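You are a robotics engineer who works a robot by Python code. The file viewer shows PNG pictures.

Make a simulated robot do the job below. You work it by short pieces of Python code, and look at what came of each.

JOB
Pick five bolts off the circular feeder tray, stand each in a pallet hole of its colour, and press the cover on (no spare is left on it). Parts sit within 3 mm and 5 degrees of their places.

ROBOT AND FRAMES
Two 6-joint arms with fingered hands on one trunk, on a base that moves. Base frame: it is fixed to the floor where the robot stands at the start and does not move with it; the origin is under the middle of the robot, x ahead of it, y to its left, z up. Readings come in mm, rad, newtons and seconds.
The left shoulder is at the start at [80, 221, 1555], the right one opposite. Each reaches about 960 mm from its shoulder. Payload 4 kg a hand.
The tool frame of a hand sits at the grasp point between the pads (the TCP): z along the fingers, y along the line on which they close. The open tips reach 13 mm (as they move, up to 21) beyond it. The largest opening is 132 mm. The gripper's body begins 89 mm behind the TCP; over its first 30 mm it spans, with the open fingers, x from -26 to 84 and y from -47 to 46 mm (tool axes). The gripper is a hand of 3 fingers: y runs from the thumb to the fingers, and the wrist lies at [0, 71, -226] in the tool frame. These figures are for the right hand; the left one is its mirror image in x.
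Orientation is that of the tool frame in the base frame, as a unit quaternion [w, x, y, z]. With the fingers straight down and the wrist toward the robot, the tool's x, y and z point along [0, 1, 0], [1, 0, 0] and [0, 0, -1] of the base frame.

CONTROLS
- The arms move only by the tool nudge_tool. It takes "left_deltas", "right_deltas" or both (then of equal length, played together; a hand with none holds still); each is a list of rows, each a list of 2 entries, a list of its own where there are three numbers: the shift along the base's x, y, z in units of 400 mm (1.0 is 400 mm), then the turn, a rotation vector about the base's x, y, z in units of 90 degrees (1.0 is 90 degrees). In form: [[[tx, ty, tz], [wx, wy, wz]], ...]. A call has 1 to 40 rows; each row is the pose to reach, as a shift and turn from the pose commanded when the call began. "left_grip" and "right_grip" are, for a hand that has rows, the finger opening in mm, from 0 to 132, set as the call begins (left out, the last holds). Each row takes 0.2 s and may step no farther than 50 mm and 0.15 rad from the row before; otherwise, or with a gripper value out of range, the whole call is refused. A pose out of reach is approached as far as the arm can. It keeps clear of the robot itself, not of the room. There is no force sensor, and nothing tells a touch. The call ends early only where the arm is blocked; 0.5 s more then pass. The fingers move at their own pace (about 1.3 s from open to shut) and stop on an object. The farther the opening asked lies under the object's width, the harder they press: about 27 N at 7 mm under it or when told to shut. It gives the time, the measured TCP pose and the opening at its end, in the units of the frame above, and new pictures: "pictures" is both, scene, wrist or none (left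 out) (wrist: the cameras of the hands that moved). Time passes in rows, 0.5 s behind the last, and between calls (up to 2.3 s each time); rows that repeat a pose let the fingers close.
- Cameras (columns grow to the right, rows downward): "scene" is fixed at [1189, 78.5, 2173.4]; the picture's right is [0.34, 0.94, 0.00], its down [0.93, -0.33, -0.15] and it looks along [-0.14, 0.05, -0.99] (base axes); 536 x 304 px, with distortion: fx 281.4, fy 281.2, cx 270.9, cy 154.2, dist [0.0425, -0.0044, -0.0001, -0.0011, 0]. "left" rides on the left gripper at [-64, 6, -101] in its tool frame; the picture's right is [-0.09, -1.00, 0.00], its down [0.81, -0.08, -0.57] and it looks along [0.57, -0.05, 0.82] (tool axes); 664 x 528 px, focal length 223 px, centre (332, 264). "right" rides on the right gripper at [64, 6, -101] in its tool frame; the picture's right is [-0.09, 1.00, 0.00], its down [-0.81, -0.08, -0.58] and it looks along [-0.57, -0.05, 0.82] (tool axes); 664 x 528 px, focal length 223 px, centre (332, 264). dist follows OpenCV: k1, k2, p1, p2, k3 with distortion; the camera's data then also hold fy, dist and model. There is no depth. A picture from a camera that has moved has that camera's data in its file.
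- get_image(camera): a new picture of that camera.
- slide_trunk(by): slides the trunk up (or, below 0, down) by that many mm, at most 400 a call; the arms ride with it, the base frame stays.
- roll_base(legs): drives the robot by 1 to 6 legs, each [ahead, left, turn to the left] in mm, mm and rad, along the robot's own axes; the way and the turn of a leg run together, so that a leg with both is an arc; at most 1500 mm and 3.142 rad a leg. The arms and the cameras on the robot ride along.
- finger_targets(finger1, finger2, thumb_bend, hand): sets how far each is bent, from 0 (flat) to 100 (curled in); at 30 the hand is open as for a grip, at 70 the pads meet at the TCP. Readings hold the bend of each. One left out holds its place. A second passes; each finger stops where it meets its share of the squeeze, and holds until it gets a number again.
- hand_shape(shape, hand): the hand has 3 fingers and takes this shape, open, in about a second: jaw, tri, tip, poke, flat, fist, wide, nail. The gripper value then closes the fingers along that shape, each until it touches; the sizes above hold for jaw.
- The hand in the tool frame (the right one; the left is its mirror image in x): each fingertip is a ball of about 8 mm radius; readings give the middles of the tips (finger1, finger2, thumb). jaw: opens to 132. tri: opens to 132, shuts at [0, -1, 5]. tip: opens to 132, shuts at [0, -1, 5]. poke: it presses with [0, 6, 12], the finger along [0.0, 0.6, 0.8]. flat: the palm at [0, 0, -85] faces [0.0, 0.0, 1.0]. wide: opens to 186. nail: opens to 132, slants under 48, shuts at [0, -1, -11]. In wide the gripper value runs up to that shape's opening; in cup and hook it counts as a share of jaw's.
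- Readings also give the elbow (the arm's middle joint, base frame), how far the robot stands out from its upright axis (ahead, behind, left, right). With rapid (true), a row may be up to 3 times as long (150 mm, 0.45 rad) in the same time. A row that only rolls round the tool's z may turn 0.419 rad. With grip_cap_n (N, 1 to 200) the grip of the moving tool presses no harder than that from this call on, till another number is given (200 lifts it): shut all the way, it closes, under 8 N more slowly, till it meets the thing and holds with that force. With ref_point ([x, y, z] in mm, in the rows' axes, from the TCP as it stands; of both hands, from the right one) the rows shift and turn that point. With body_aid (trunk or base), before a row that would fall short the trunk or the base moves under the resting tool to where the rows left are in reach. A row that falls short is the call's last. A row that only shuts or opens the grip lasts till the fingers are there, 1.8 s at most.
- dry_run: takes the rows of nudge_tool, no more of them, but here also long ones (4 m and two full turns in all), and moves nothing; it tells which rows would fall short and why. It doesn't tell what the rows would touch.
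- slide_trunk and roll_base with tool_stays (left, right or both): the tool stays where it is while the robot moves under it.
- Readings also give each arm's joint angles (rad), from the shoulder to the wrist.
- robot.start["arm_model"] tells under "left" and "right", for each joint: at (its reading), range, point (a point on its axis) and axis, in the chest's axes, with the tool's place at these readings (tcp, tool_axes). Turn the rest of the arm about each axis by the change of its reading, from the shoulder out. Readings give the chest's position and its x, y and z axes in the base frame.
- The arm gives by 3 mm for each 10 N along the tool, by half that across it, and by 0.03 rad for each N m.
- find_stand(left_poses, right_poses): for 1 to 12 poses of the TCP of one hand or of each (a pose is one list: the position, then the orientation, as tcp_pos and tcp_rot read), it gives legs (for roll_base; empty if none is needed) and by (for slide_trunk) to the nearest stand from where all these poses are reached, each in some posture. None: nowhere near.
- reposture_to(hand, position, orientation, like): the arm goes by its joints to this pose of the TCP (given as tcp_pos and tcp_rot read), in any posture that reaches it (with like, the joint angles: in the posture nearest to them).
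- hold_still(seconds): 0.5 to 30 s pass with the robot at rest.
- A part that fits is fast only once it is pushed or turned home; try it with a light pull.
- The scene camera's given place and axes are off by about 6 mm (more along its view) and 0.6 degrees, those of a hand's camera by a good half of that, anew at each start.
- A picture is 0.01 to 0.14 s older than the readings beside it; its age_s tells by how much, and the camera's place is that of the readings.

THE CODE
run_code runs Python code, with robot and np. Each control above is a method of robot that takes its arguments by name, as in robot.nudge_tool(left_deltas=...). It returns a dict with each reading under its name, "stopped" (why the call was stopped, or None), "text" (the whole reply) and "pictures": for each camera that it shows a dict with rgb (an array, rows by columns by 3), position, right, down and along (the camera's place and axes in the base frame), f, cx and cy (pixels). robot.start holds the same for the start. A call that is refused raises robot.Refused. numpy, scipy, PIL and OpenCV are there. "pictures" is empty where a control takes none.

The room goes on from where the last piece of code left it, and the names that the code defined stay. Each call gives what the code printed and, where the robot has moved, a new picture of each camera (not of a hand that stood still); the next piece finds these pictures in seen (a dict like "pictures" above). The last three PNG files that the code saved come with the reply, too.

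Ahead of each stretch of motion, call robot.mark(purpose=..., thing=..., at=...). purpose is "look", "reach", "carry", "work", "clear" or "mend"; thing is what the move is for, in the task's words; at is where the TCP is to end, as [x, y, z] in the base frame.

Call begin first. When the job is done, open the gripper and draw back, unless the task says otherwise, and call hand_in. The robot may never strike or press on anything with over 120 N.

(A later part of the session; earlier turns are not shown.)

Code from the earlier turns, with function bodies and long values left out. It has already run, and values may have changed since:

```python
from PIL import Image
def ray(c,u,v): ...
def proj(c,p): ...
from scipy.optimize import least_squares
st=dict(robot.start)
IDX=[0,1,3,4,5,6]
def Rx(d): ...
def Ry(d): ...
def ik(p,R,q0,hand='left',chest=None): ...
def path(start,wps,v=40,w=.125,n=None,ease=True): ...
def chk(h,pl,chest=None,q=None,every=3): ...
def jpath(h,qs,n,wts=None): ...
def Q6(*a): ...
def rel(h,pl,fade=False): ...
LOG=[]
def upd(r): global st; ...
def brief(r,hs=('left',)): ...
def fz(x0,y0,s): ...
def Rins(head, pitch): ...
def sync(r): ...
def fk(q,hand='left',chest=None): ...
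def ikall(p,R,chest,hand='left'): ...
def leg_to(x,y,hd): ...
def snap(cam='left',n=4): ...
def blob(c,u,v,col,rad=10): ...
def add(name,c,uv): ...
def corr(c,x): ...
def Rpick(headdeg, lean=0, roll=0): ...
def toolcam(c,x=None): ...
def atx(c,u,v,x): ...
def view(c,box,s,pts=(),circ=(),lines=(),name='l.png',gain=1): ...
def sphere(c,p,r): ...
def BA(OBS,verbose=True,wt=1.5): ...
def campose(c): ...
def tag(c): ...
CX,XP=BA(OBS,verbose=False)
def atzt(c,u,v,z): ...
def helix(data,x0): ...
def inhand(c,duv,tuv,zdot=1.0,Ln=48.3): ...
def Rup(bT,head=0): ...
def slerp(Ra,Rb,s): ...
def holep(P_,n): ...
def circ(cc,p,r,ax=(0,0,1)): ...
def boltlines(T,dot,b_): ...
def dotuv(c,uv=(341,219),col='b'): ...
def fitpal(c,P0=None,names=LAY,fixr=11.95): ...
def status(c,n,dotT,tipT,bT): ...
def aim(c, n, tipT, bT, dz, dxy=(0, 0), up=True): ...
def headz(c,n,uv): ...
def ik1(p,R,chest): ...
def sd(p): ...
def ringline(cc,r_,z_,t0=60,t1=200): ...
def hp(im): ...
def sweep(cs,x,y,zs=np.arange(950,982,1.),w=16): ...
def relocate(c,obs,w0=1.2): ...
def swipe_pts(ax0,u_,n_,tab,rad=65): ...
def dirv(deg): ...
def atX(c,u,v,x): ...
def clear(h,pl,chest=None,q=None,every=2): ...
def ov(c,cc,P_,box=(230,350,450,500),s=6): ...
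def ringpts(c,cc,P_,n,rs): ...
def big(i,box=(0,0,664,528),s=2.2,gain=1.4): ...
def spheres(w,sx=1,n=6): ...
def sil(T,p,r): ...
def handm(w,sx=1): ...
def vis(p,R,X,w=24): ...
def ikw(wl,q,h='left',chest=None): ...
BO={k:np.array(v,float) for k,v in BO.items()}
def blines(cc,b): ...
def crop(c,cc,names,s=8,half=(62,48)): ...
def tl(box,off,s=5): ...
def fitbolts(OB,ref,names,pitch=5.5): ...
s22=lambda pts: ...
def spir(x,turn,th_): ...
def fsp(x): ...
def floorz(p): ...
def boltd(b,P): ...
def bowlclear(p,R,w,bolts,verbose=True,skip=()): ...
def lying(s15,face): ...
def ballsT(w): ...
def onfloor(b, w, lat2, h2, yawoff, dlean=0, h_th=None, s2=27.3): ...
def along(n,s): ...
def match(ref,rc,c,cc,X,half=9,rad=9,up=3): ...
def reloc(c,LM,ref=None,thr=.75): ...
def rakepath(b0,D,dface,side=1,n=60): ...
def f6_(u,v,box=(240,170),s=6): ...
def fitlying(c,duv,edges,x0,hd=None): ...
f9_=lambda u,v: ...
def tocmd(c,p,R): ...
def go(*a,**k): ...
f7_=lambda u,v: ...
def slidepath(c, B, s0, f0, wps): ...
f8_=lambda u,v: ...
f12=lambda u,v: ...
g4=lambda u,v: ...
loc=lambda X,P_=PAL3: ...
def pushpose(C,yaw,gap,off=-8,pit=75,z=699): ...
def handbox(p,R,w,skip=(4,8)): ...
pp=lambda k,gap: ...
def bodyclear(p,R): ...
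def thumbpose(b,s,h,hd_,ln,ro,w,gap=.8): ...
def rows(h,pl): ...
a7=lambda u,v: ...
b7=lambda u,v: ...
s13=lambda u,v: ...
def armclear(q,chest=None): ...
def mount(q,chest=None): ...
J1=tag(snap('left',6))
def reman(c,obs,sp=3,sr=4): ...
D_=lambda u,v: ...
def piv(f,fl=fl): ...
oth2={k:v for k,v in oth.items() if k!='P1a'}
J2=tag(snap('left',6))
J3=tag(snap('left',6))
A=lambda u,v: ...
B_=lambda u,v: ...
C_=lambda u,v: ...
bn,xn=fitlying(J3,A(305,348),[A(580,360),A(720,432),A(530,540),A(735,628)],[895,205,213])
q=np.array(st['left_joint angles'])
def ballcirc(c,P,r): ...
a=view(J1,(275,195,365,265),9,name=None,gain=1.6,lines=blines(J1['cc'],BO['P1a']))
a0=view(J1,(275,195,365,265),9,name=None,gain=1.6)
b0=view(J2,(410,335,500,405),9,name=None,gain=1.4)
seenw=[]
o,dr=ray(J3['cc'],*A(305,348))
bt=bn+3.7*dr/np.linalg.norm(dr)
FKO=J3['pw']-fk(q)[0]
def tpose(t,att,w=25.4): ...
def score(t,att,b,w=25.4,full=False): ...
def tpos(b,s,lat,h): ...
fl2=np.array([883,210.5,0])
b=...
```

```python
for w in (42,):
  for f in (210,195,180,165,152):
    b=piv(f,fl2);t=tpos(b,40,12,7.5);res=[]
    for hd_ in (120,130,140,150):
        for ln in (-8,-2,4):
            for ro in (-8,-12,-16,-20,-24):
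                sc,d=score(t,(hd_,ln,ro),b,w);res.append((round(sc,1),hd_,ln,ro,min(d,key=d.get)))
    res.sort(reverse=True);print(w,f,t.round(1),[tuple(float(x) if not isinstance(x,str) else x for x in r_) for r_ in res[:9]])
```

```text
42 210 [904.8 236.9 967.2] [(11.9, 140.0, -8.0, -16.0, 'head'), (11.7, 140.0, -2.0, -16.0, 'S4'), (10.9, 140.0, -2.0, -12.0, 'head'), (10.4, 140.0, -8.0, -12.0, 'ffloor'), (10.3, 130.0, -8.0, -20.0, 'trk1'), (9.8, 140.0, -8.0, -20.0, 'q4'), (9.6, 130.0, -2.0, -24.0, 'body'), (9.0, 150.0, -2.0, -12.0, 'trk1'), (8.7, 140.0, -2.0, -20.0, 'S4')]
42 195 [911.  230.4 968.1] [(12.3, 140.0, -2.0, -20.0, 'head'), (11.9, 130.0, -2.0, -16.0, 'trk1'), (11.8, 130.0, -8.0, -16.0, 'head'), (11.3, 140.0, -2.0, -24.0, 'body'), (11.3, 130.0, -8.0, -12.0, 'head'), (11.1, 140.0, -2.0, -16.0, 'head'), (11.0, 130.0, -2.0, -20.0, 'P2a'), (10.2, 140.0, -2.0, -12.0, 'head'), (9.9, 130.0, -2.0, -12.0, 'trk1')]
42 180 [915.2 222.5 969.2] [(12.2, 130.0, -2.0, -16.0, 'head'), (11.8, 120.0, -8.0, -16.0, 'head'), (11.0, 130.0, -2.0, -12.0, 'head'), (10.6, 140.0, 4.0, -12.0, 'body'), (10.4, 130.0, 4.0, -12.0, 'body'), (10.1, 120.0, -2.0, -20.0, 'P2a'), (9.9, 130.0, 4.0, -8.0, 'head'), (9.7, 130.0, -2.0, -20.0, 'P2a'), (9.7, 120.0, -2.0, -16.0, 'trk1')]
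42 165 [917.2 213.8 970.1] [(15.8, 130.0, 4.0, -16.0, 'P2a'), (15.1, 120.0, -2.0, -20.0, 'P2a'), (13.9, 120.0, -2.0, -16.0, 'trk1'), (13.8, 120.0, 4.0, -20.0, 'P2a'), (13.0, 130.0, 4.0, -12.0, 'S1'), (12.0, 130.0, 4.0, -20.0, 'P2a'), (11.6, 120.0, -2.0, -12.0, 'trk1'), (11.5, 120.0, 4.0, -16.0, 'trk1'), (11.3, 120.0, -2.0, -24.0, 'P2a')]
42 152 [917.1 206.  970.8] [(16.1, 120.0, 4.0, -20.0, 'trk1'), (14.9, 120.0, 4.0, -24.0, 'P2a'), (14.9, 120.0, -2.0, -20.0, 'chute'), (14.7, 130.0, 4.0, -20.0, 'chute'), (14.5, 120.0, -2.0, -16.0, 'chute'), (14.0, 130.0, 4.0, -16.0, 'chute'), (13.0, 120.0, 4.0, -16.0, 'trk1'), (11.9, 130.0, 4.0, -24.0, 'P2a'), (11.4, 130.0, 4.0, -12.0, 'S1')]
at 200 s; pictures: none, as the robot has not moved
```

```python
robot.mark(purpose='mend',thing='red bolt on the feeder tray',at=[888,212,962])
t1=np.array([904.8,236.9,968.6]);pA,RA=tpose(t1,(141,-1,-12),42)
pl=path((J3['pw'],J3['Rw']),[(J3['pw']+[-1.5,2.5,0],J3['Rw']),(pA,RA)],n=6)
for p,R in pl:
    print((p+R@ballsT(42)[2]).round(1),end='');bowlclear(p,R,42,{**oth2,'P1a':bt})
plc=[tocmd(J3,p,R) for p,R in pl]
r=go(pl=plc,pictures=None,left_grip=42)
J4=tag(snap('left',6));J4['cc']=corr(J4,CX);print(J4['tcp'],pA)
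cc=dict(J4['cc']);cc['position']=cc['position']+(J3['pw']-J3['tcp'])
lines=[proj(cc,b) for k,b in oth2.items()]+[proj(cc,bt),proj(cc,piv(210,fl2))]
view(J4,(200,150,480,450),4,lines=lines,gain=1.3)
```

```text
[900.6 229.7 969.3]   [884.4 203.1 961.5] floor 0.8(th0.0) S1 6.3(f10.2) P1a 3.5(th0.0)
[901.5 232.7 968.9]   [884.4 206.6 961.6] floor 0.6(th0.0) S1 8.9(f10.3) P1a 5.3(th0.0)
[902.5 235.4 968.6]   [884.4 209.8 962. ] floor 0.5(th0.0) P1a 6.7(th0.0)
[903.6 236.8 968.5]   [884.6 211.7 962.5] floor 0.4(th0.0) P1a 7.2(th0.0)
[904.4 237.  968.5]   [884.7 212.3 963.1] floor 0.4(th0.0) P1a 6.9(th0.0)
[904.8 236.9 968.6]   [884.8 212.4 963.4] floor 0.4(th0.0) P1a 6.6(th0.0)
t 201.4 stopped None chest [115.2, 374.1, 1358.8] [113.1, 374.6, -0.544]
left [883.6 215.3 963.1] err [-1.   2.   1.7] rot err deg [0.04 0.12 0.13] w 41.2 q [0.028, 0.909, 0.0, 0.89, -0.489, -1.707, -1.829] tips [[-12.2, 29.0, -10.7], [11.9, 28.8, -10.5], [-0.1, -30.2, -11.3]]
[884.02 214.41 962.91] [884.82 212.37 963.35]
at 201 s; pictures: scene, left, l.png
```

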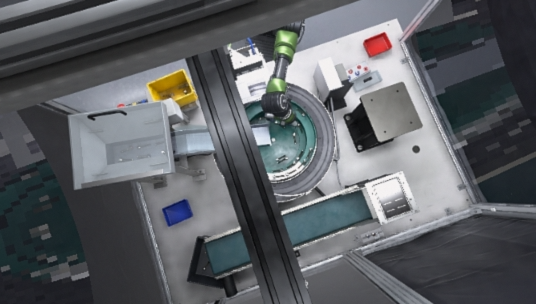

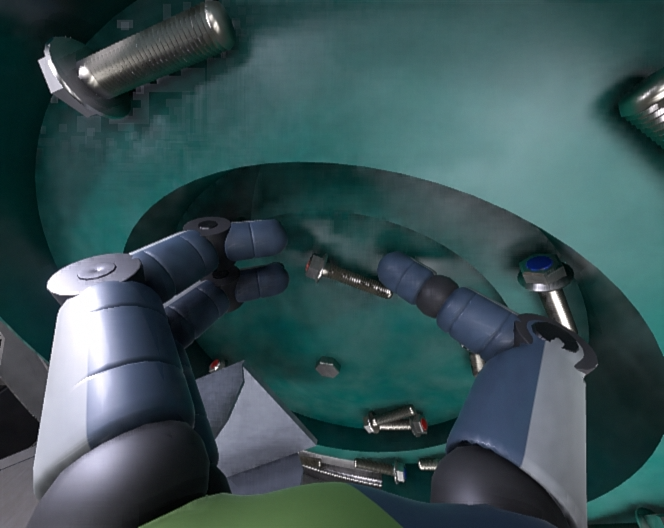

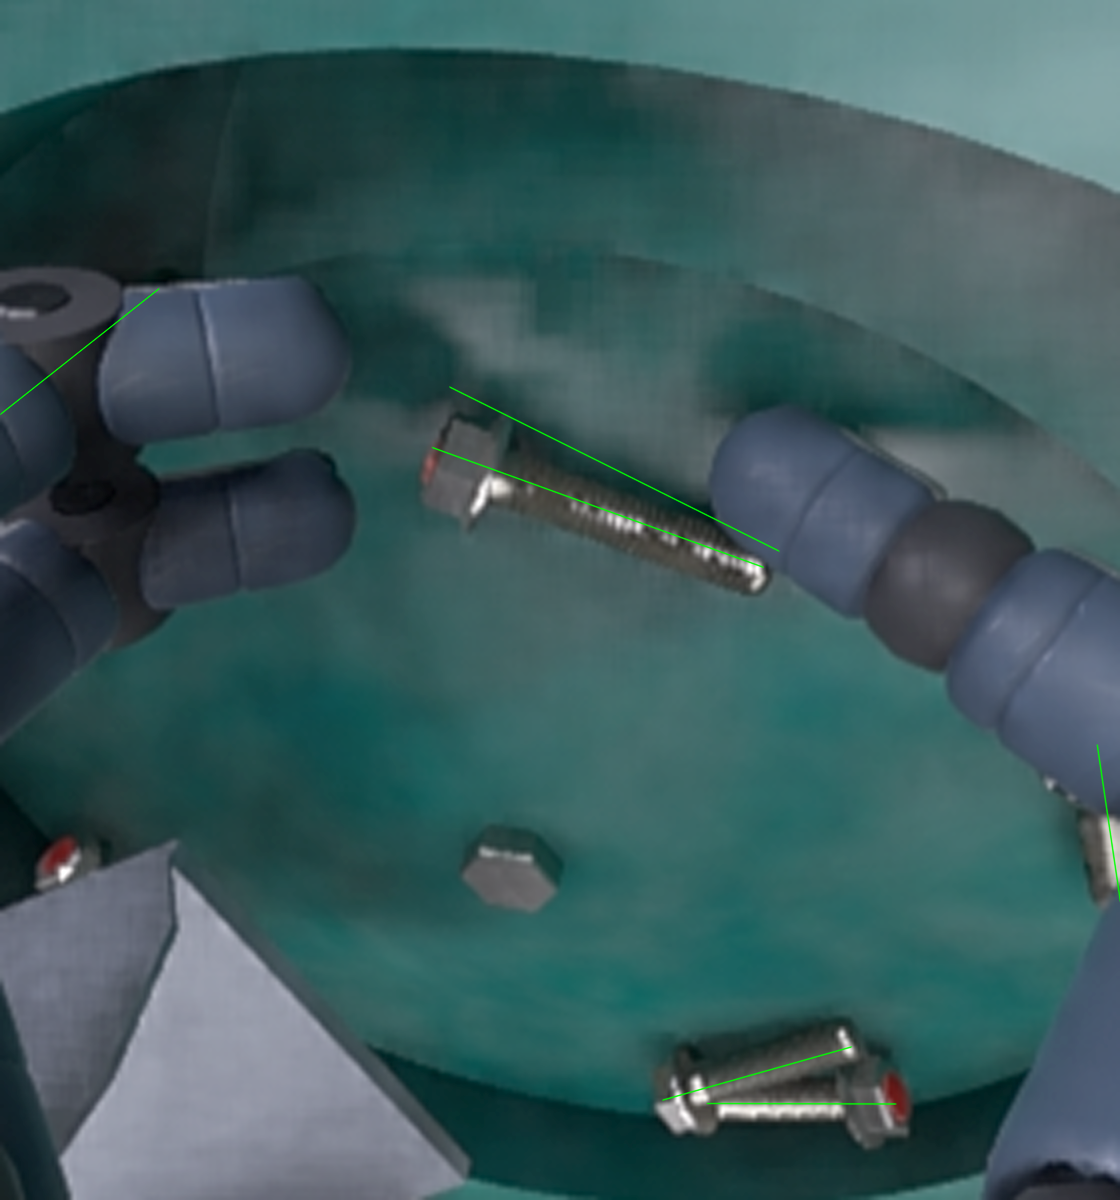

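```python
a=view(J4,(295,235,415,315),10,name='a.png',gain=1.5)
b=view(J4,(305,345,445,445),9,name='b.png',gain=1.3)
q=np.array(st['left_joint angles'])
for flx in ([890,200.5],[887,204],[893,197]):
  print('flange',flx)
  for f in (100,110,120,130,140,150):
    b=piv(f,np.r_[flx,0]);p,R,att=onfloor(b,20,16.8,6.5,-1,1,7,27.5);qq,e=ik(p-FKO,R,q);d=bowlclear(p,R,20,oth2,verbose=False);d.pop('floor');d['body']=bodyclear(p,R);d['mount']=min(mount(qq));d['q4']=(qq[3]-.3)*50-e
    print(f,np.round(att),qq[IDX].round(2),{k:round(float(v),1) for k,v in d.items() if v<12})
```

```text
flange [890, 200.5]
100 [99.  0.  3.] [-0.04  0.73  1.17 -0.48 -1.32 -2.42] {'trk0': 5.7, 'trk1': -1.5, 'S1': 1.9, 'mount': 6.0}
110 [109.   1.   2.] [-0.04  0.76  1.11 -0.56 -1.39 -2.25] {'trk0': 7.0, 'trk1': 2.3, 'S1': 4.9, 'mount': 5.0}
120 [119.   2.   1.] [-0.05  0.8   1.05 -0.61 -1.46 -2.09] {'trk0': 8.7, 'trk1': 6.9, 'S1': 6.2, 'mount': 4.0}
130 [129.   3.  -0.] [-0.05  0.84  0.98 -0.64 -1.54 -1.92] {'trk0': 11.1, 'S1': 5.3, 'mount': 4.0}
140 [139.   4.  -1.] [-0.04  0.88  0.91 -0.66 -1.61 -1.77] {'chute': 10.0, 'S1': 7.5, 'mount': 3.0}
150 [149.   4.  -2.] [-0.04  0.92  0.84 -0.66 -1.68 -1.61] {'chute': 3.7, 'S1': 11.0, 'body': 5.0, 'mount': 3.0}
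flange [887, 204]
100 [99.  0.  3.] [-0.03  0.72  1.19 -0.48 -1.33 -2.43] {'trk0': 3.5, 'trk1': -5.1, 'S1': 0.8, 'mount': 7.0}
110 [109.   1.   2.] [-0.04  0.75  1.14 -0.55 -1.4  -2.26] {'trk0': 4.6, 'trk1': -1.2, 'S1': 3.1, 'mount': 5.0}
120 [119.   2.   1.] [-0.04  0.79  1.07 -0.61 -1.47 -2.09] {'trk0': 6.2, 'trk1': 3.6, 'S1': 7.2, 'mount': 5.0}
130 [129.   3.  -0.] [-0.04  0.82  1.01 -0.64 -1.55 -1.93] {'trk0': 8.3, 'trk1': 9.1, 'S1': 5.2, 'mount': 5.0}
140 [139.   4.  -1.] [-0.04  0.86  0.94 -0.66 -1.62 -1.78] {'trk0': 10.9, 'S1': 5.8, 'mount': 5.0}
150 [149.   4.  -3.] [-0.03  0.9   0.87 -0.66 -1.7  -1.62] {'chute': 7.7, 'S1': 9.0, 'body': 8.9, 'mount': 5.0}
flange [893, 197]
100 [99.  0.  3.] [-0.04  0.74  1.15 -0.49 -1.32 -2.42] {'trk0': 7.8, 'trk1': 1.9, 'S1': 3.4, 'body': 11.8, 'mount': 6.0}
110 [109.   1.   2.] [-0.04  0.78  1.09 -0.56 -1.38 -2.24] {'trk0': 9.2, 'trk1': 5.4, 'S1': 6.8, 'mount': 5.0}
120 [119.   2.   1.] [-0.05  0.82  1.02 -0.61 -1.45 -2.08] {'trk0': 11.1, 'trk1': 9.8, 'S1': 5.8, 'mount': 3.0}
130 [129.   3.   0.] [-0.05  0.85  0.95 -0.65 -1.53 -1.91] {'chute': 11.5, 'S1': 6.7, 'mount': 3.0}
140 [139.   4.  -1.] [-0.05  0.9   0.87 -0.66 -1.6  -1.75] {'chute': 5.6, 'S1': 9.5, 'body': 9.8, 'mount': 2.0}
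150 [149.   4.  -2.] [-0.04  0.94  0.79 -0.66 -1.67 -1.59] {'chute': -0.5, 'body': 1.6, 'mount': 1.0}
at 201 s; pictures: a.png, b.png
```

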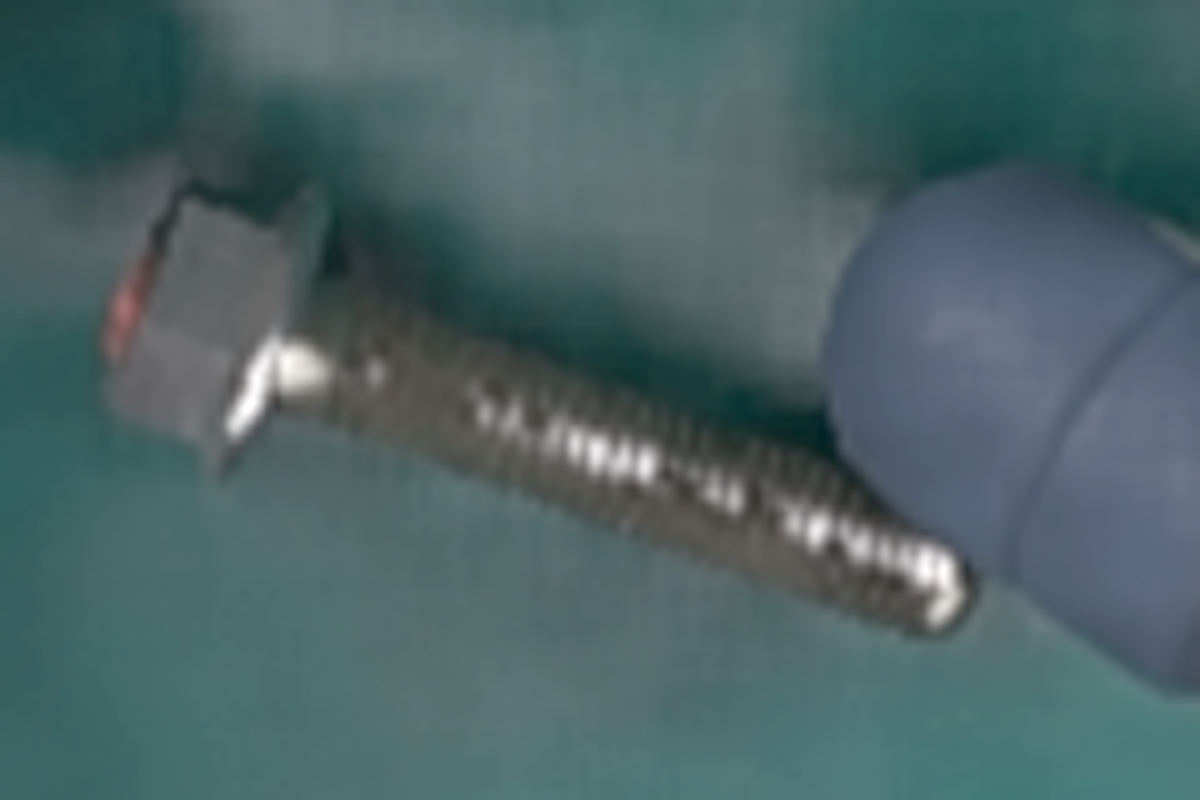

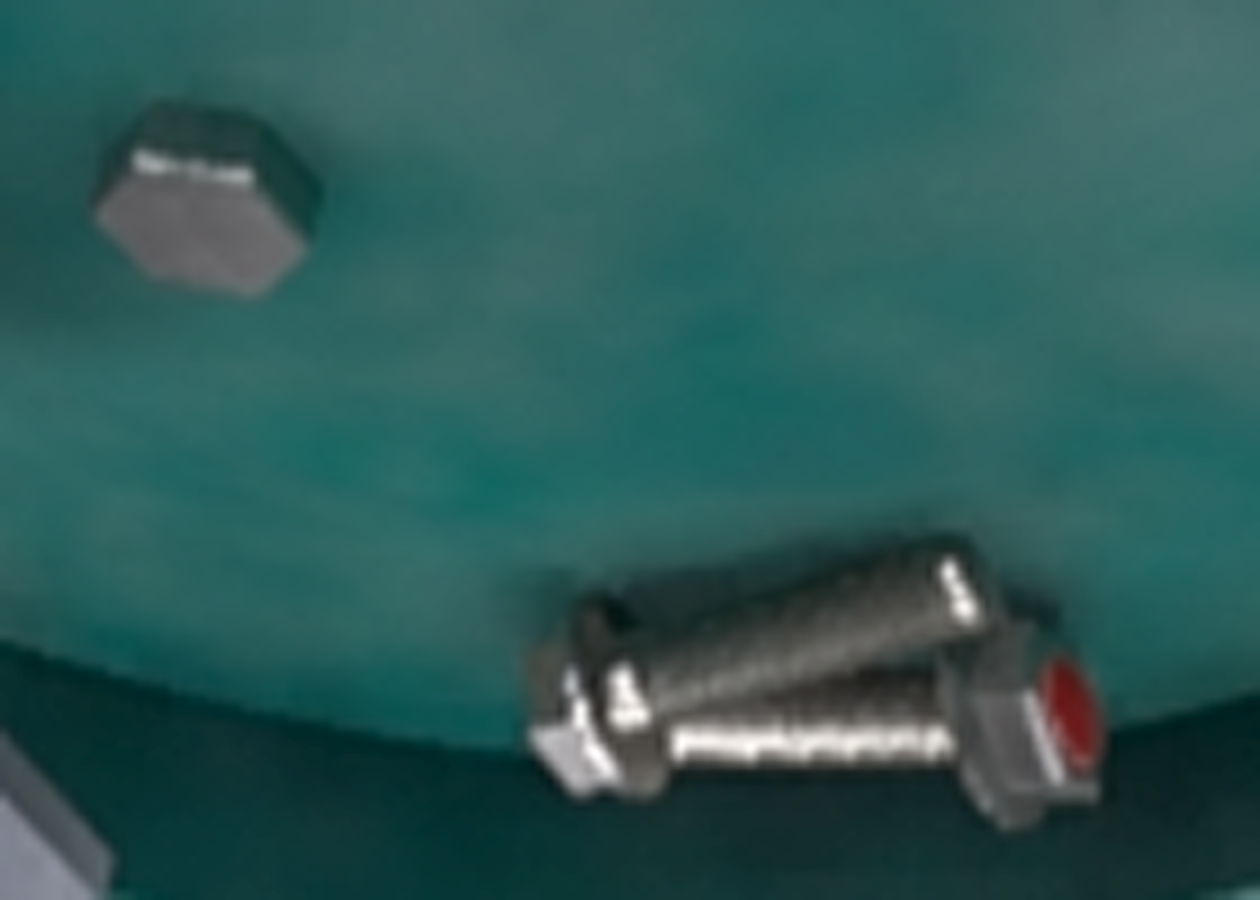

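```python
A=lambda u,v:np.array(f6_(u,v,(295,235),10));B_=lambda u,v:np.array(f6_(u,v,(305,345),9))
obs4=[([960,160.5,974],B_(201,231),.7),(BO['P3a'][0],B_(1070,712),.6),(BO['P3b'][1],B_(962,585),1.2),(BO['S4'][0],np.array(dotuv(J4,(538,263),'b')),3)]
print(reman(J4,obs4,sp=2.5,sr=3),J4['tcp'],pA)
def fit2(c,duv,tuv,x0,sz=3):
    cc=c['cc']
    def f(x):
        b=lying(x[:2],x[2])+[0,0,x[3]];return np.r_[(proj(cc,b[0])[0]-duv)/.5,(proj(cc,b[1])[0]-tuv)/.6,x[3]/sz]
    s=least_squares(f,np.r_[x0,0]);print('bolt',s.x.round(1),s.fun.round(1));return lying(s.x[:2],s.x[2])+[0,0,s.x[3]],s.x
b4,x4=fit2(J4,A(130,297),A(950,592),[895,206,217]);print(b4)
view(J4,(295,235,415,315),10,name='a.png',gain=1.5,lines=blines(J4['cc'],b4)+[ballcirc(J4,J4['pw']+J4['Rw']@ballsT(41.2)[2],8.3)])
for r in LOG[-9:]:
    if 'left_joint angles' in r:
        cp=r['chest position'];ax=np.array(r['chest axes']);ch=[*cp,np.degrees(np.arctan2(ax[0][1],ax[0][0]))]
        print(r.get('time'),r['stopped'],np.round(r['left_tcp_pos']),np.round(cp),mount(np.array(r['left_joint angles']),ch))
print(ballsT(41.2),J4['pw']+J4['Rw']@ballsT(41.2)[2])
```

```text
shift [-0.1 -2.6  0.3 -0.2 -2.4 -0.3]
[[0.2, -0.8], [-0.3, 0.6], [0.8, 0.6], [-2.9, -1.0]]
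[884.12 211.73 963.29] [884.02 214.41 962.91] [884.82 212.37 963.35]
bolt [895.2 206.4 217.   -2.1] [-0.1 -0.   0.2  0.1 -0.7]
[[883.28 197.35 967.92]
 [921.7  226.3  963.58]]
None None [655. 704. 690.] [ 116.  256. 1326.] [420, 447, 485, 468]
None None [644. 709. 703.] [ 116.  256. 1326.] [423, 450, 488, 472]
None None [643. 708. 828.] [ 116.  256. 1451.] [371, 395, 427, 425]
None stopped in row 34 (left hand): the arm was blocked; the commanded pose is now the measured one [ 890.  240. 1081.] [ 117.  255. 1449.] [-1, -2, -1, 1]
None None [ 891.  241. 1081.] [ 116.  372. 1450.] [26, 22, 18, 23]
None None [890. 241. 994.] [ 115.  374. 1359.] [28, 29, 47, 25]
None None [872. 224. 971.] [ 115.  374. 1359.] [19, 25, 51, 13]
None None [885. 203. 962.] [ 115.  374. 1359.] [16, 25, 54, 8]
None None [884. 215. 963.] [ 115.  374. 1359.] [33, 39, 62, 26]
[array([-12.  ,  30.03,  -9.66]), array([12.  , 30.03, -9.66]), array([  0.  , -29.45, -11.72])] [903.86 235.96 968.63]
at 201 s; pictures: a.png
```

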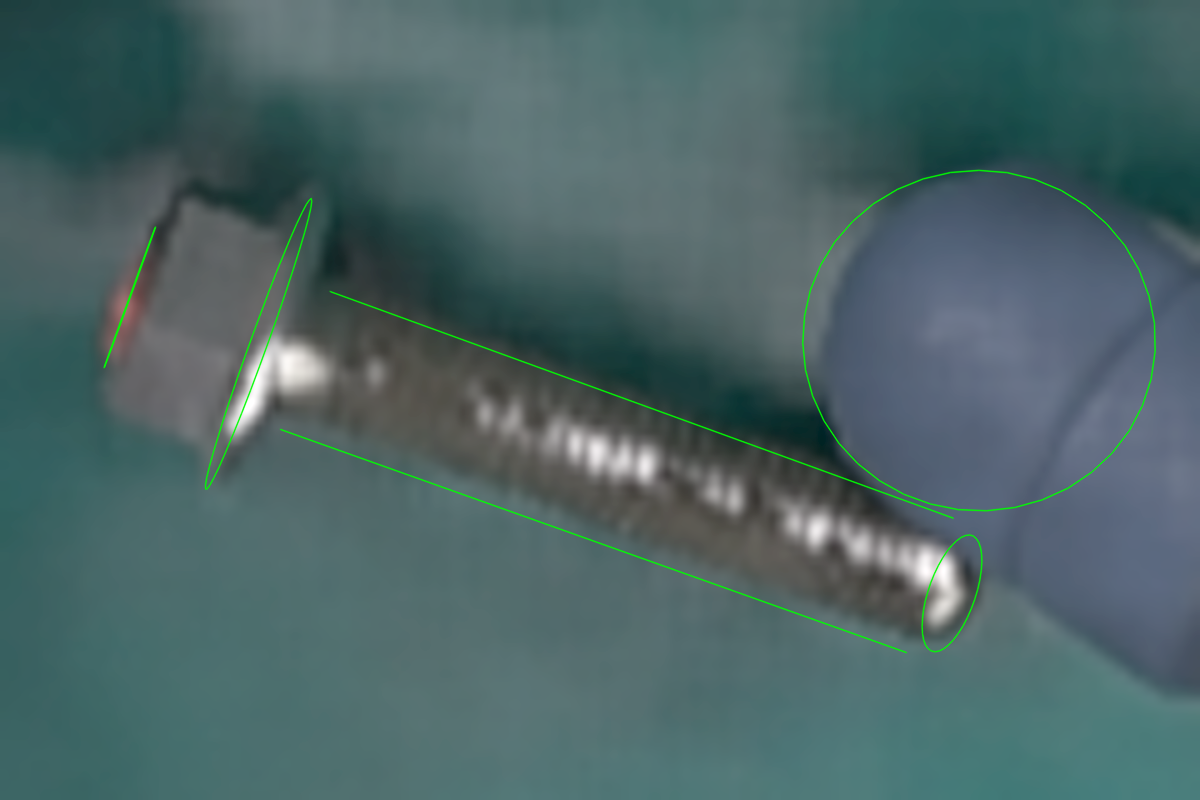

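```python
u=(b4[1]-b4[0])/48.3;fl4=b4[0]+7.8*u;print(fl4)
W=41.2;SW2=[]
for f,lat,h,att in [(217,14,7.2,(141,-1,-12.5)),(210,11.7,6.8,(140,-1,-13)),(198,11.7,6.8,(138,0,-14)),(186,11.7,6.8,(135,1,-15)),(174,11.7,6.8,(132,2,-16)),(162,11.7,6.8,(129,3,-17)),(150,11.7,6.8,(127,4,-18)),(138,11.7,6.8,(125,4,-18))]:
    b=piv(f,fl4)-[0,0,2.2];t=tpos(b,41,lat,h);sc,d=score(t,att,b,W,True);SW2.append(tpose(t,att,W))
    print(f,t.round(1),SW2[-1][0].round(1),{k:round(float(v),1) for k,v in d.items() if v<14})
```

```text
[889.48 202.02 967.22]
217 [907.5 233.1 967.3] [887.7 208.8 962.3] {'head': 7.9, 'ffloor': 12.0, 'body': 12.4}
210 [912.3 228.7 967.7] [892.1 204.8 962.9] {'chute': 12.5, 'head': 10.5, 'ffloor': 12.3}
198 [917.4 223.4 968.5] [896.4 200.1 964.3] {'chute': 9.2, 'head': 9.7, 'ffloor': 13.9}
186 [921.3 217.1 969.4] [899.  194.8 965.7] {'chute': 7.4, 'P2a': 13.1, 'head': 10.8}
174 [923.7 210.2 970.2] [900.4 189.  967.1] {'chute': 6.5}
162 [924.7 202.9 971. ] [900.2 182.9 968.4] {'chute': 6.5}
150 [924.1 195.6 971.5] [898.9 176.4 969.4] {'chute': 5.8}
138 [922.  188.5 971.8] [896.2 170.2 969.7] {'chute': 5.1, 'body': 12.5}
at 201 s; pictures: none, as the robot has not moved
```

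```python
SW2=[]
for f,lat,h,att in [(217,14,7.2,(140,-1,-12.5)),(210,11.7,6.8,(138,-1,-13)),(198,11.7,6.8,(134,0,-14)),(186,11.7,6.8,(130,1,-15)),(174,11.7,6.8,(126,2,-16)),(162,11.7,6.8,(123,3,-17)),(150,11.7,6.8,(120,4,-17.5)),(139,11.7,6.8,(118,4,-18))]:
    b=piv(f,fl4)-[0,0,2.2];t=tpos(b,41,lat,h);sc,d=score(t,att,b,W,True);SW2.append(tpose(t,att,W))
    print(f,t.round(1),SW2[-1][0].round(1),{k:round(float(v),1) for k,v in d.items() if v<14})
    assert sc>4
robot.mark(purpose='work',thing='red bolt on the feeder tray',at=SW2[-1][0].round().tolist())
pl=path((J4['pw'],J4['Rw']),SW2,v=4,w=.05);print(len(pl))
plc=[tocmd(J4,p,R) for p,R in pl]
d=robot.dry_run(left_deltas=rows('left',plc));assert 'every row' in d['text']
r=go(pl=plc,pictures=None);print(mount(np.array(st['left_joint angles'])))
J5=tag(snap('left',6));J5['cc']=corr(J5,CX);print(J5['tcp'])
cc=dict(J5['cc']);cc['position']=cc['position']+(J4['pw']-J4['tcp'])
lines=[proj(cc,b) for k,b in oth2.items()]+[proj(cc,piv(139,fl4)-[0,0,2.2])]
view(J5,(200,130,520,450),4,lines=lines,gain=1.3)
```

```text
217 [907.5 233.1 967.3] [887.3 209.2 962.3] {'head': 8.0, 'ffloor': 12.1, 'body': 12.4}
210 [912.3 228.7 967.7] [891.3 205.5 962.9] {'head': 9.9, 'ffloor': 12.5}
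198 [917.4 223.4 968.5] [894.8 201.6 964.3] {'chute': 13.7, 'P2a': 13.6, 'head': 10.2}
186 [921.3 217.1 969.4] [897.2 196.8 965.7] {'chute': 13.0, 'P2a': 13.1, 'head': 10.2}
174 [923.7 210.2 970.2] [898.3 191.6 967.1] {'chute': 12.4, 'head': 12.2}
162 [924.7 202.9 971. ] [898.2 185.6 968.4] {'chute': 11.7}
150 [924.1 195.6 971.5] [896.8 179.6 969.1] {'chute': 11.8}
139 [922.2 189.1 971.7] [894.3 174.1 969.7] {'chute': 10.4}
14
t 204.5 stopped None chest [115.2, 374.0, 1358.8] [113.1, 374.6, -0.544]
left [893.5 177.3 968.8] err [-1.3  1.6  1. ] rot err deg [-0.07  0.3   0.17] w 41.2 q [0.037, 0.986, 0.0, 0.761, -0.283, -1.48, -2.145] tips [[-12.2, 29.0, -10.7], [11.9, 28.8, -10.5], [-0.1, -30.2, -11.3]]
[32, 37, 58, 27]
[894.35 176.46 969.5 ]
at 204 s; pictures: scene, left, l.png
```

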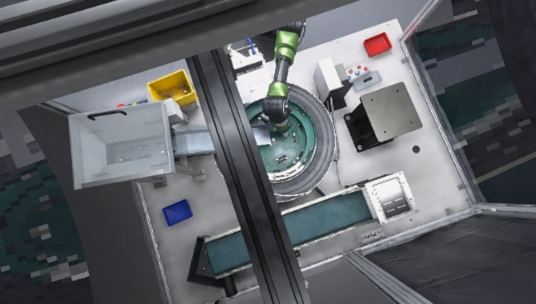

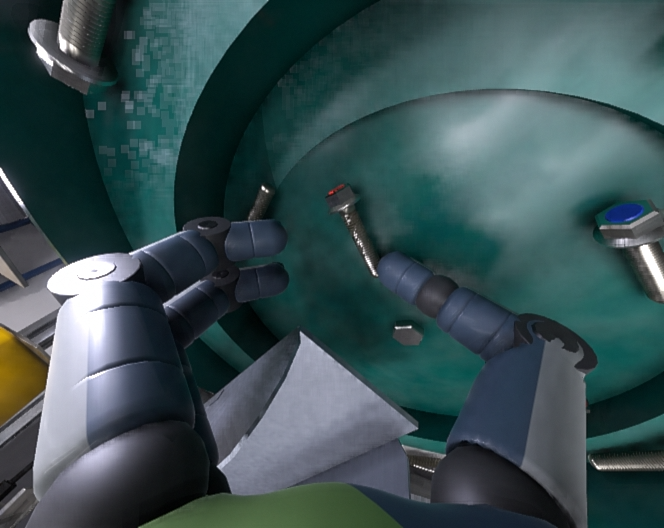

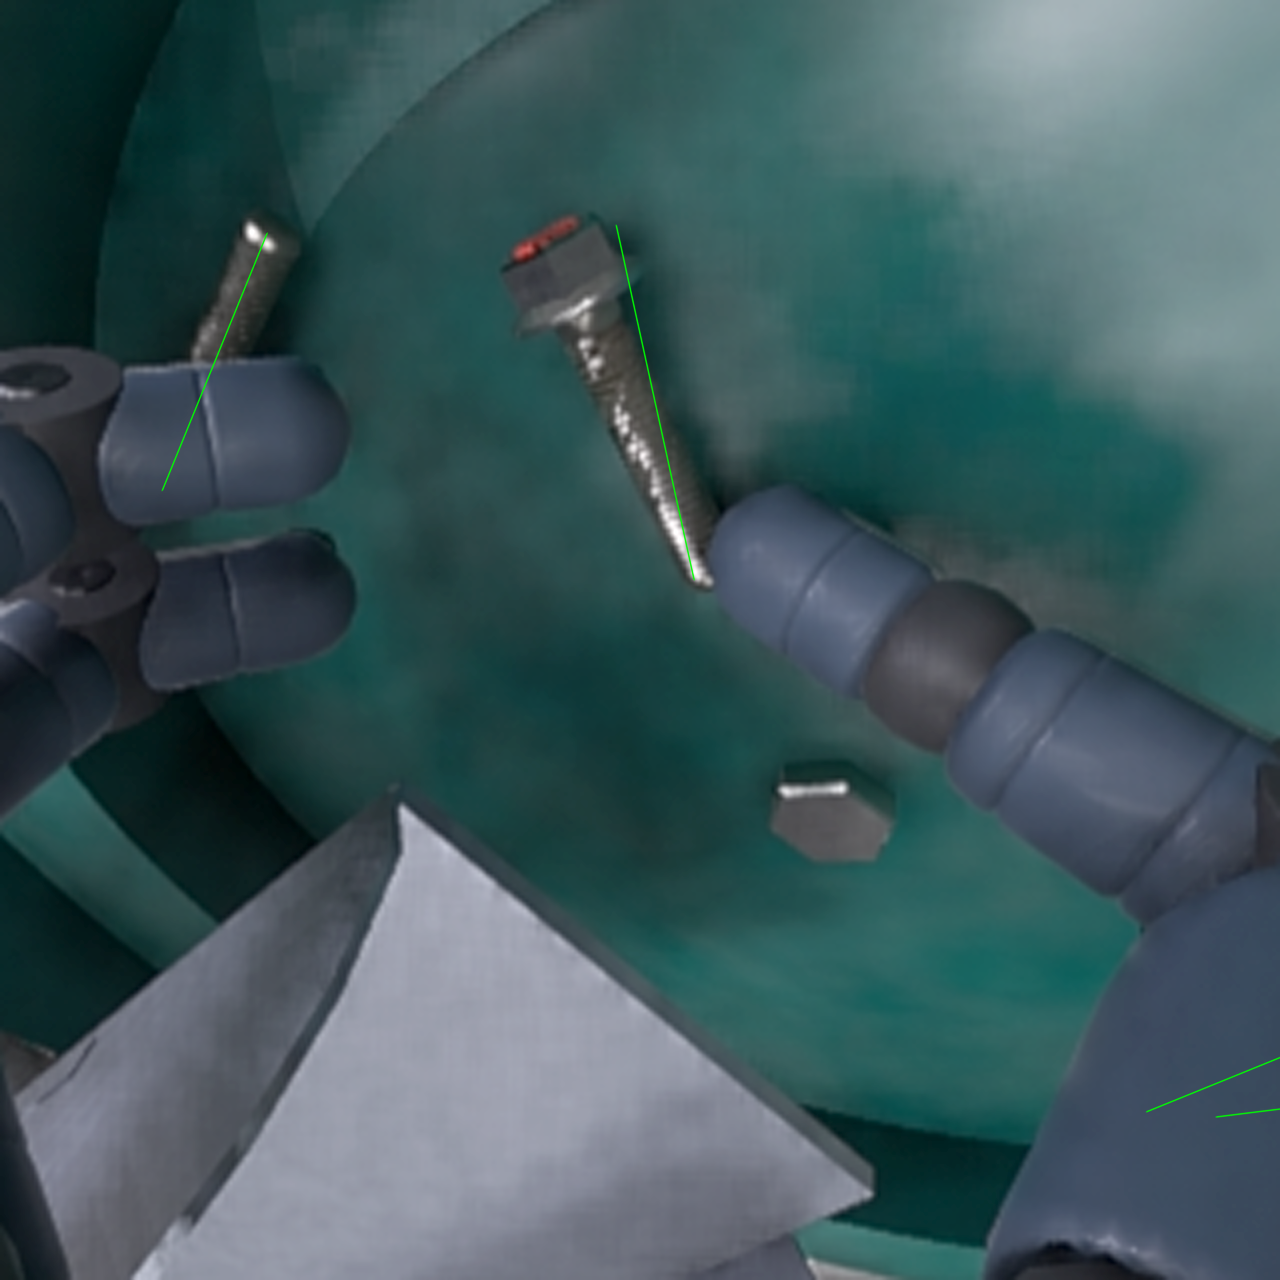

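```python
a=view(J5,(310,170,410,290),10,name='a.png',gain=1.5)
b=view(J5,(240,165,300,225),12,name=None,gain=1.6);c_=view(J5,(380,305,440,365),12,name=None,gain=1.3)
Image.fromarray(np.hstack([b,c_])).save('b.png')
print(dotuv(J5,(336,189),'r'),dotuv(J5,(624,212),'b'))
```

```text
(np.float64(334.9850934616294), np.float64(189.58103951415725)) (np.float64(624.3452592084625), np.float64(212.44020115554085))
at 204 s; pictures: a.png, b.png
```

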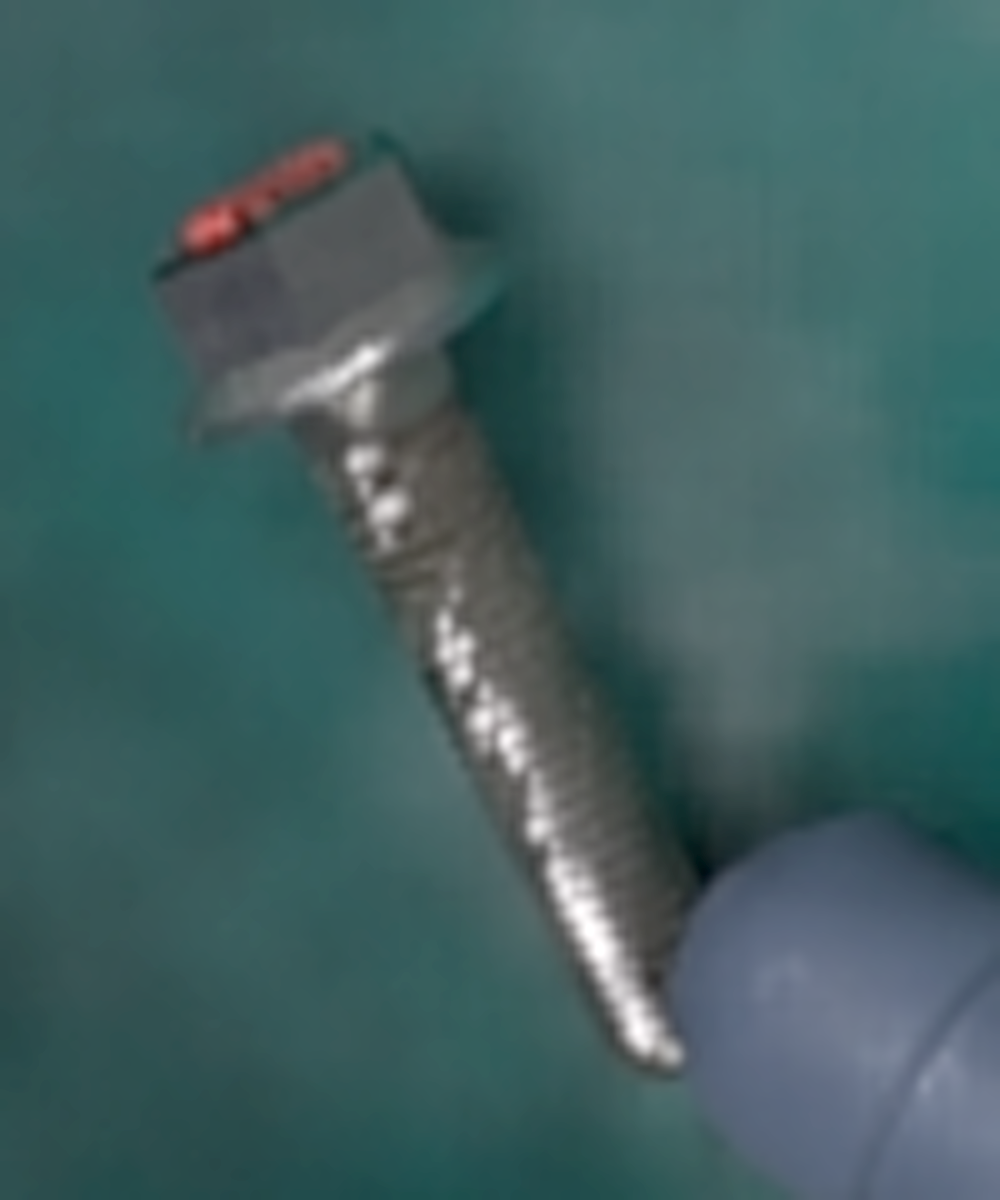

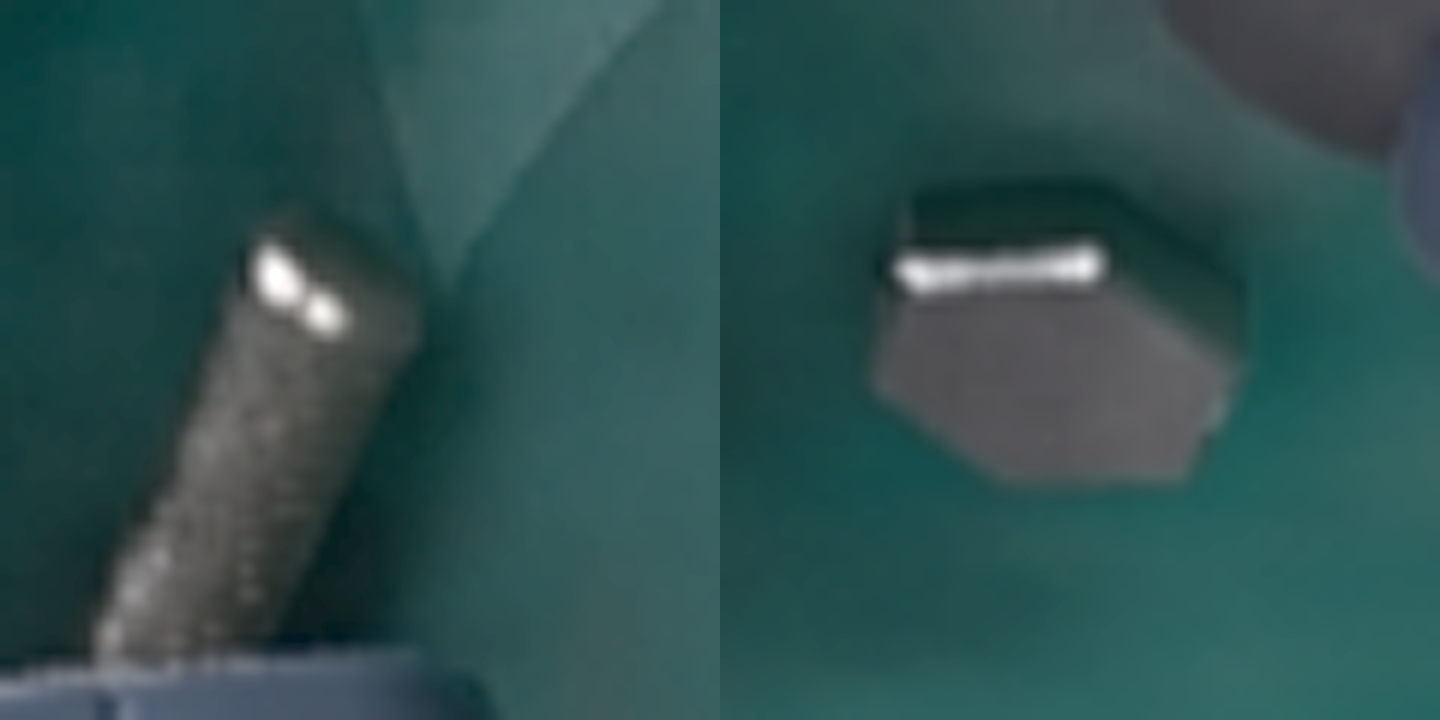

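```python
A=lambda u,v:np.array(f6_(u,v,(310,170),10));B_=lambda u,v:np.array(f6_(u,v,(240,165),12));C_=lambda u,v:np.array(f6_(u-720,v,(380,305),12))
obs5=[([960,160.5,974],C_(1052,380),.7),(BO['S1'][1],B_(335,278),1.5),(BO['P2a'][0]-[1.5,0,1],np.array([624.3,212.4]),6)]
print(reman(J5,obs5,sp=2.5,sr=3),J5['tcp'],SW2[-1][0])
b5,x5=fit2(J5,A(265,198),A(672,1022),[895,195,150]);print(b5)
view(J5,(310,170,410,290),10,name='a.png',gain=1.5,lines=blines(J5['cc'],b5)+[ballcirc(J5,J5['pw']+J5['Rw']@ballsT(41.2)[2],8.3)])
T=J5['pw']+J5['Rw']@ballsT(41.2)[2];print(T,T[2]-floorz(T),boltd(b5,T[None])-8.3)
q=np.array(st['left_joint angles']);FKO=J5['pw']-fk(q)[0];print(FKO)
for cz in (1358.8,1320,1290):
  ch=[115.2,374,cz,np.degrees(-0.544)]
  for yo in (0,-5,-10):
    p,R,att=onfloor(b5,20,16.8,6.5,yo,1,7,27.5);p=p+[0,0,-1.5];qq,e=ik(p-FKO,R,q,'left',ch);print(cz,np.round(att),qq[IDX].round(2),round(e,1),mount(qq,ch),armclear(qq,ch),round(bodyclear(p,R)),end='');bowlclear(p,R,20,{**oth2,'P1a':b5},skip=('floor',))
```

```text
shift [ 0.1 -2.3  0.1 -0.3  0.7  0.7]
[[0.3, -0.2], [-1.5, 0.7], [-3.5, 2.5]]
[894.4  174.17 969.66] [894.35 176.46 969.5 ] [894.35 174.09 969.69]
bolt [891.3 193.6 152.   -3.5] [-0.1 -0.2  0.1  0.3 -1.2]
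[[878.05 200.64 965.62]
 [920.67 177.93 965.85]]
[922.28 189.14 971.57] [6.63] [-0.2]
[ 5.33 -4.22 -2.1 ]
1358.8 [152.   4.  -2.] [-0.05  0.93  0.82 -0.67 -1.71 -1.55] 0.0 [8, 21, 54, 0] [3, 77, 52, 59] 6   [892.7 193.4 955.8] chute 5.5(f22.7) S1 6.3(f11.0) P1a 1.0(f10.0)
1358.8 [147.   4.  -2.] [-0.05  0.91  0.85 -0.67 -1.67 -1.63] 0.0 [9, 22, 55, 1] [4, 74, 49, 56] 9   [894.5 193.6 956. ] chute 6.7(f22.8) S1 6.1(f11.0) P1a -1.0(f10.0)
1358.8 [142.   4.  -1.] [-0.05  0.9   0.88 -0.67 -1.63 -1.71] 0.0 [10, 23, 56, 2] [5, 72, 46, 54] 11   [896.3 193.6 956.2] chute 7.9(f22.8) S1 6.2(f11.0) P1a -3.0(f10.0)
1320 [152.   4.  -2.] [-0.05  0.94  0.9  -0.68 -1.79 -1.62] 0.0 [18, 30, 61, 8] [11, 63, 35, 38] 6   [892.7 193.4 955.8] chute 5.5(f22.7) S1 6.3(f11.0) P1a 1.0(f10.0)
1320 [147.   4.  -2.] [-0.05  0.93  0.92 -0.68 -1.75 -1.69] 0.0 [19, 31, 61, 9] [11, 61, 32, 36] 9   [894.5 193.6 956. ] chute 6.7(f22.8) S1 6.1(f11.0) P1a -1.0(f10.0)
1320 [142.   4.  -1.] [-0.05  0.92  0.95 -0.67 -1.7  -1.77] 0.0 [20, 31, 61, 9] [11, 60, 30, 34] 11   [896.3 193.6 956.2] chute 7.9(f22.8) S1 6.2(f11.0) P1a -3.0(f10.0)
1290 [152.   4.  -2.] [-0.05  0.97  0.94 -0.69 -1.84 -1.66] 0.0 [25, 36, 65, 13] [15, 55, 24, 23] 6   [892.7 193.4 955.8] chute 5.5(f22.7) S1 6.3(f11.0) P1a 1.0(f10.0)
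1290 [147.   4.  -2.] [-0.05  0.95  0.96 -0.69 -1.8  -1.74] 0.0 [25, 36, 65, 14] [15, 54, 22, 22] 9   [894.5 193.6 956. ] chute 6.7(f22.8) S1 6.1(f11.0) P1a -1.0(f10.0)
1290 [142.   4.  -1.] [-0.05  0.94  0.99 -0.68 -1.75 -1.81] 0.0 [26, 36, 65, 14] [15, 53, 20, 20] 11   [896.3 193.6 956.2] chute 7.9(f22.8) S1 6.2(f11.0) P1a -3.0(f10.0)
at 204 s; pictures: a.png
```

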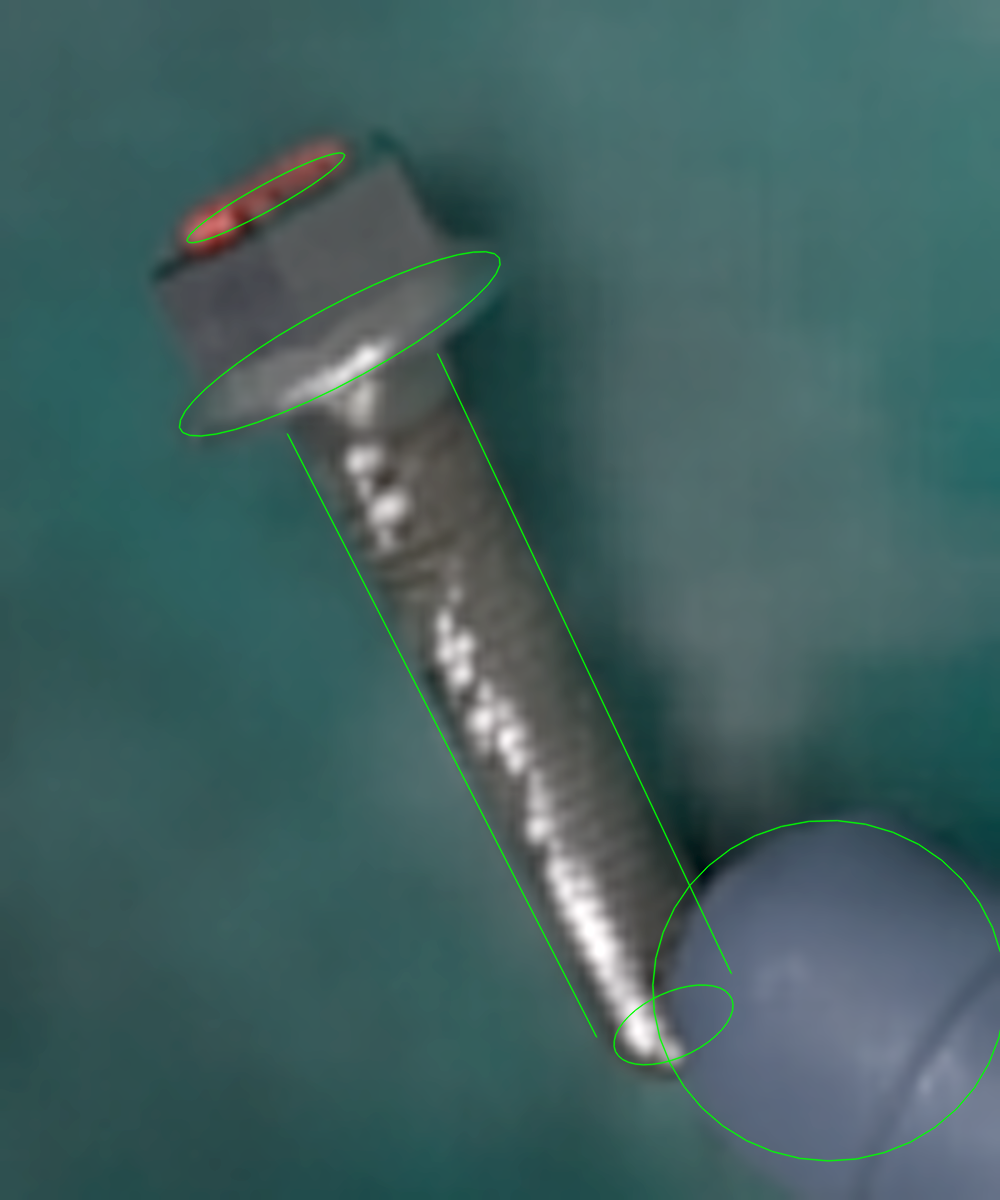

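```python
b5=b5+0.6*np.array([-.5,.3,.8])   # a little less depth than the free fit
pP,RP,attP=onfloor(b5,20,16.8,6.5,-2,1,7,27.5);pP=pP+[0,0,-2];print(pP,attP)
RHv=Rpick(141,3,-11);pHv=pP+[1,3,17]
wps=[(J5['pw']+[1.5,5,4],slerp(J5['Rw'],RHv,.12) if False else Rpick(120,4,-17.5)),(pHv,RHv)]
pl=path((J5['pw'],J5['Rw']),wps,v=8,w=.085);print(len(pl))
for p,R in pl:
    qq,e=ik(p-FKO,R,q);print(mount(qq),round(bodyclear(p,R)),end='');bowlclear(p,R,41.2,{**oth2,'P1a':b5})
for cz in (1340,1320,1300,1290):
    ch=[115.2,374,cz,np.degrees(-0.544)];qq,e=ik(pHv-FKO,RHv,q,'left',ch);print(cz,qq[IDX].round(2),round(e,1),mount(qq,ch),armclear(qq,ch))
```

```text
[893.12 193.69 955.33] (np.float64(150.0), np.float64(4.0), np.float64(-2.2))
8
[33, 37, 58, 28] 22   [895.2 176.4 971.9] floor 0.6(th0.0) P1a 2.8(th0.0)
[34, 38, 58, 29] 24   [895.9 180.2 973.7] floor 3.1(th0.0) P1a 7.6(th0.0)
[32, 36, 57, 27] 25   [895.9 184.4 973.6] floor 4.3(th0.0)
[31, 35, 56, 25] 26   [895.8 188.3 973.6] floor 5.5(th0.0)
[29, 33, 54, 23] 26   [895.5 191.7 973.4] floor 6.6(th0.0)
[26, 31, 53, 20] 25   [895.  194.5 973. ] floor 7.4(th0.0)
[24, 29, 52, 17] 24   [894.5 196.1 972.6] floor 7.9(th0.0)
[23, 28, 51, 16] 23   [894.1 196.7 972.3] floor 8.0(th0.0)
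1340 [ 0.02  0.93  0.93 -0.5  -1.71 -1.82] 0.0 [26, 31, 54, 18] [13, 93, 66, 65]
1320 [ 0.02  0.95  0.96 -0.5  -1.75 -1.84] 0.0 [29, 34, 56, 20] [15, 87, 59, 56]
1300 [ 0.02  0.97  0.98 -0.5  -1.78 -1.86] 0.0 [32, 37, 59, 22] [17, 82, 53, 48]
1290 [ 0.02  0.98  0.99 -0.51 -1.8  -1.87] 0.0 [33, 39, 60, 23] [18, 80, 50, 44]
at 204 s; pictures: none, as the robot has not moved
```

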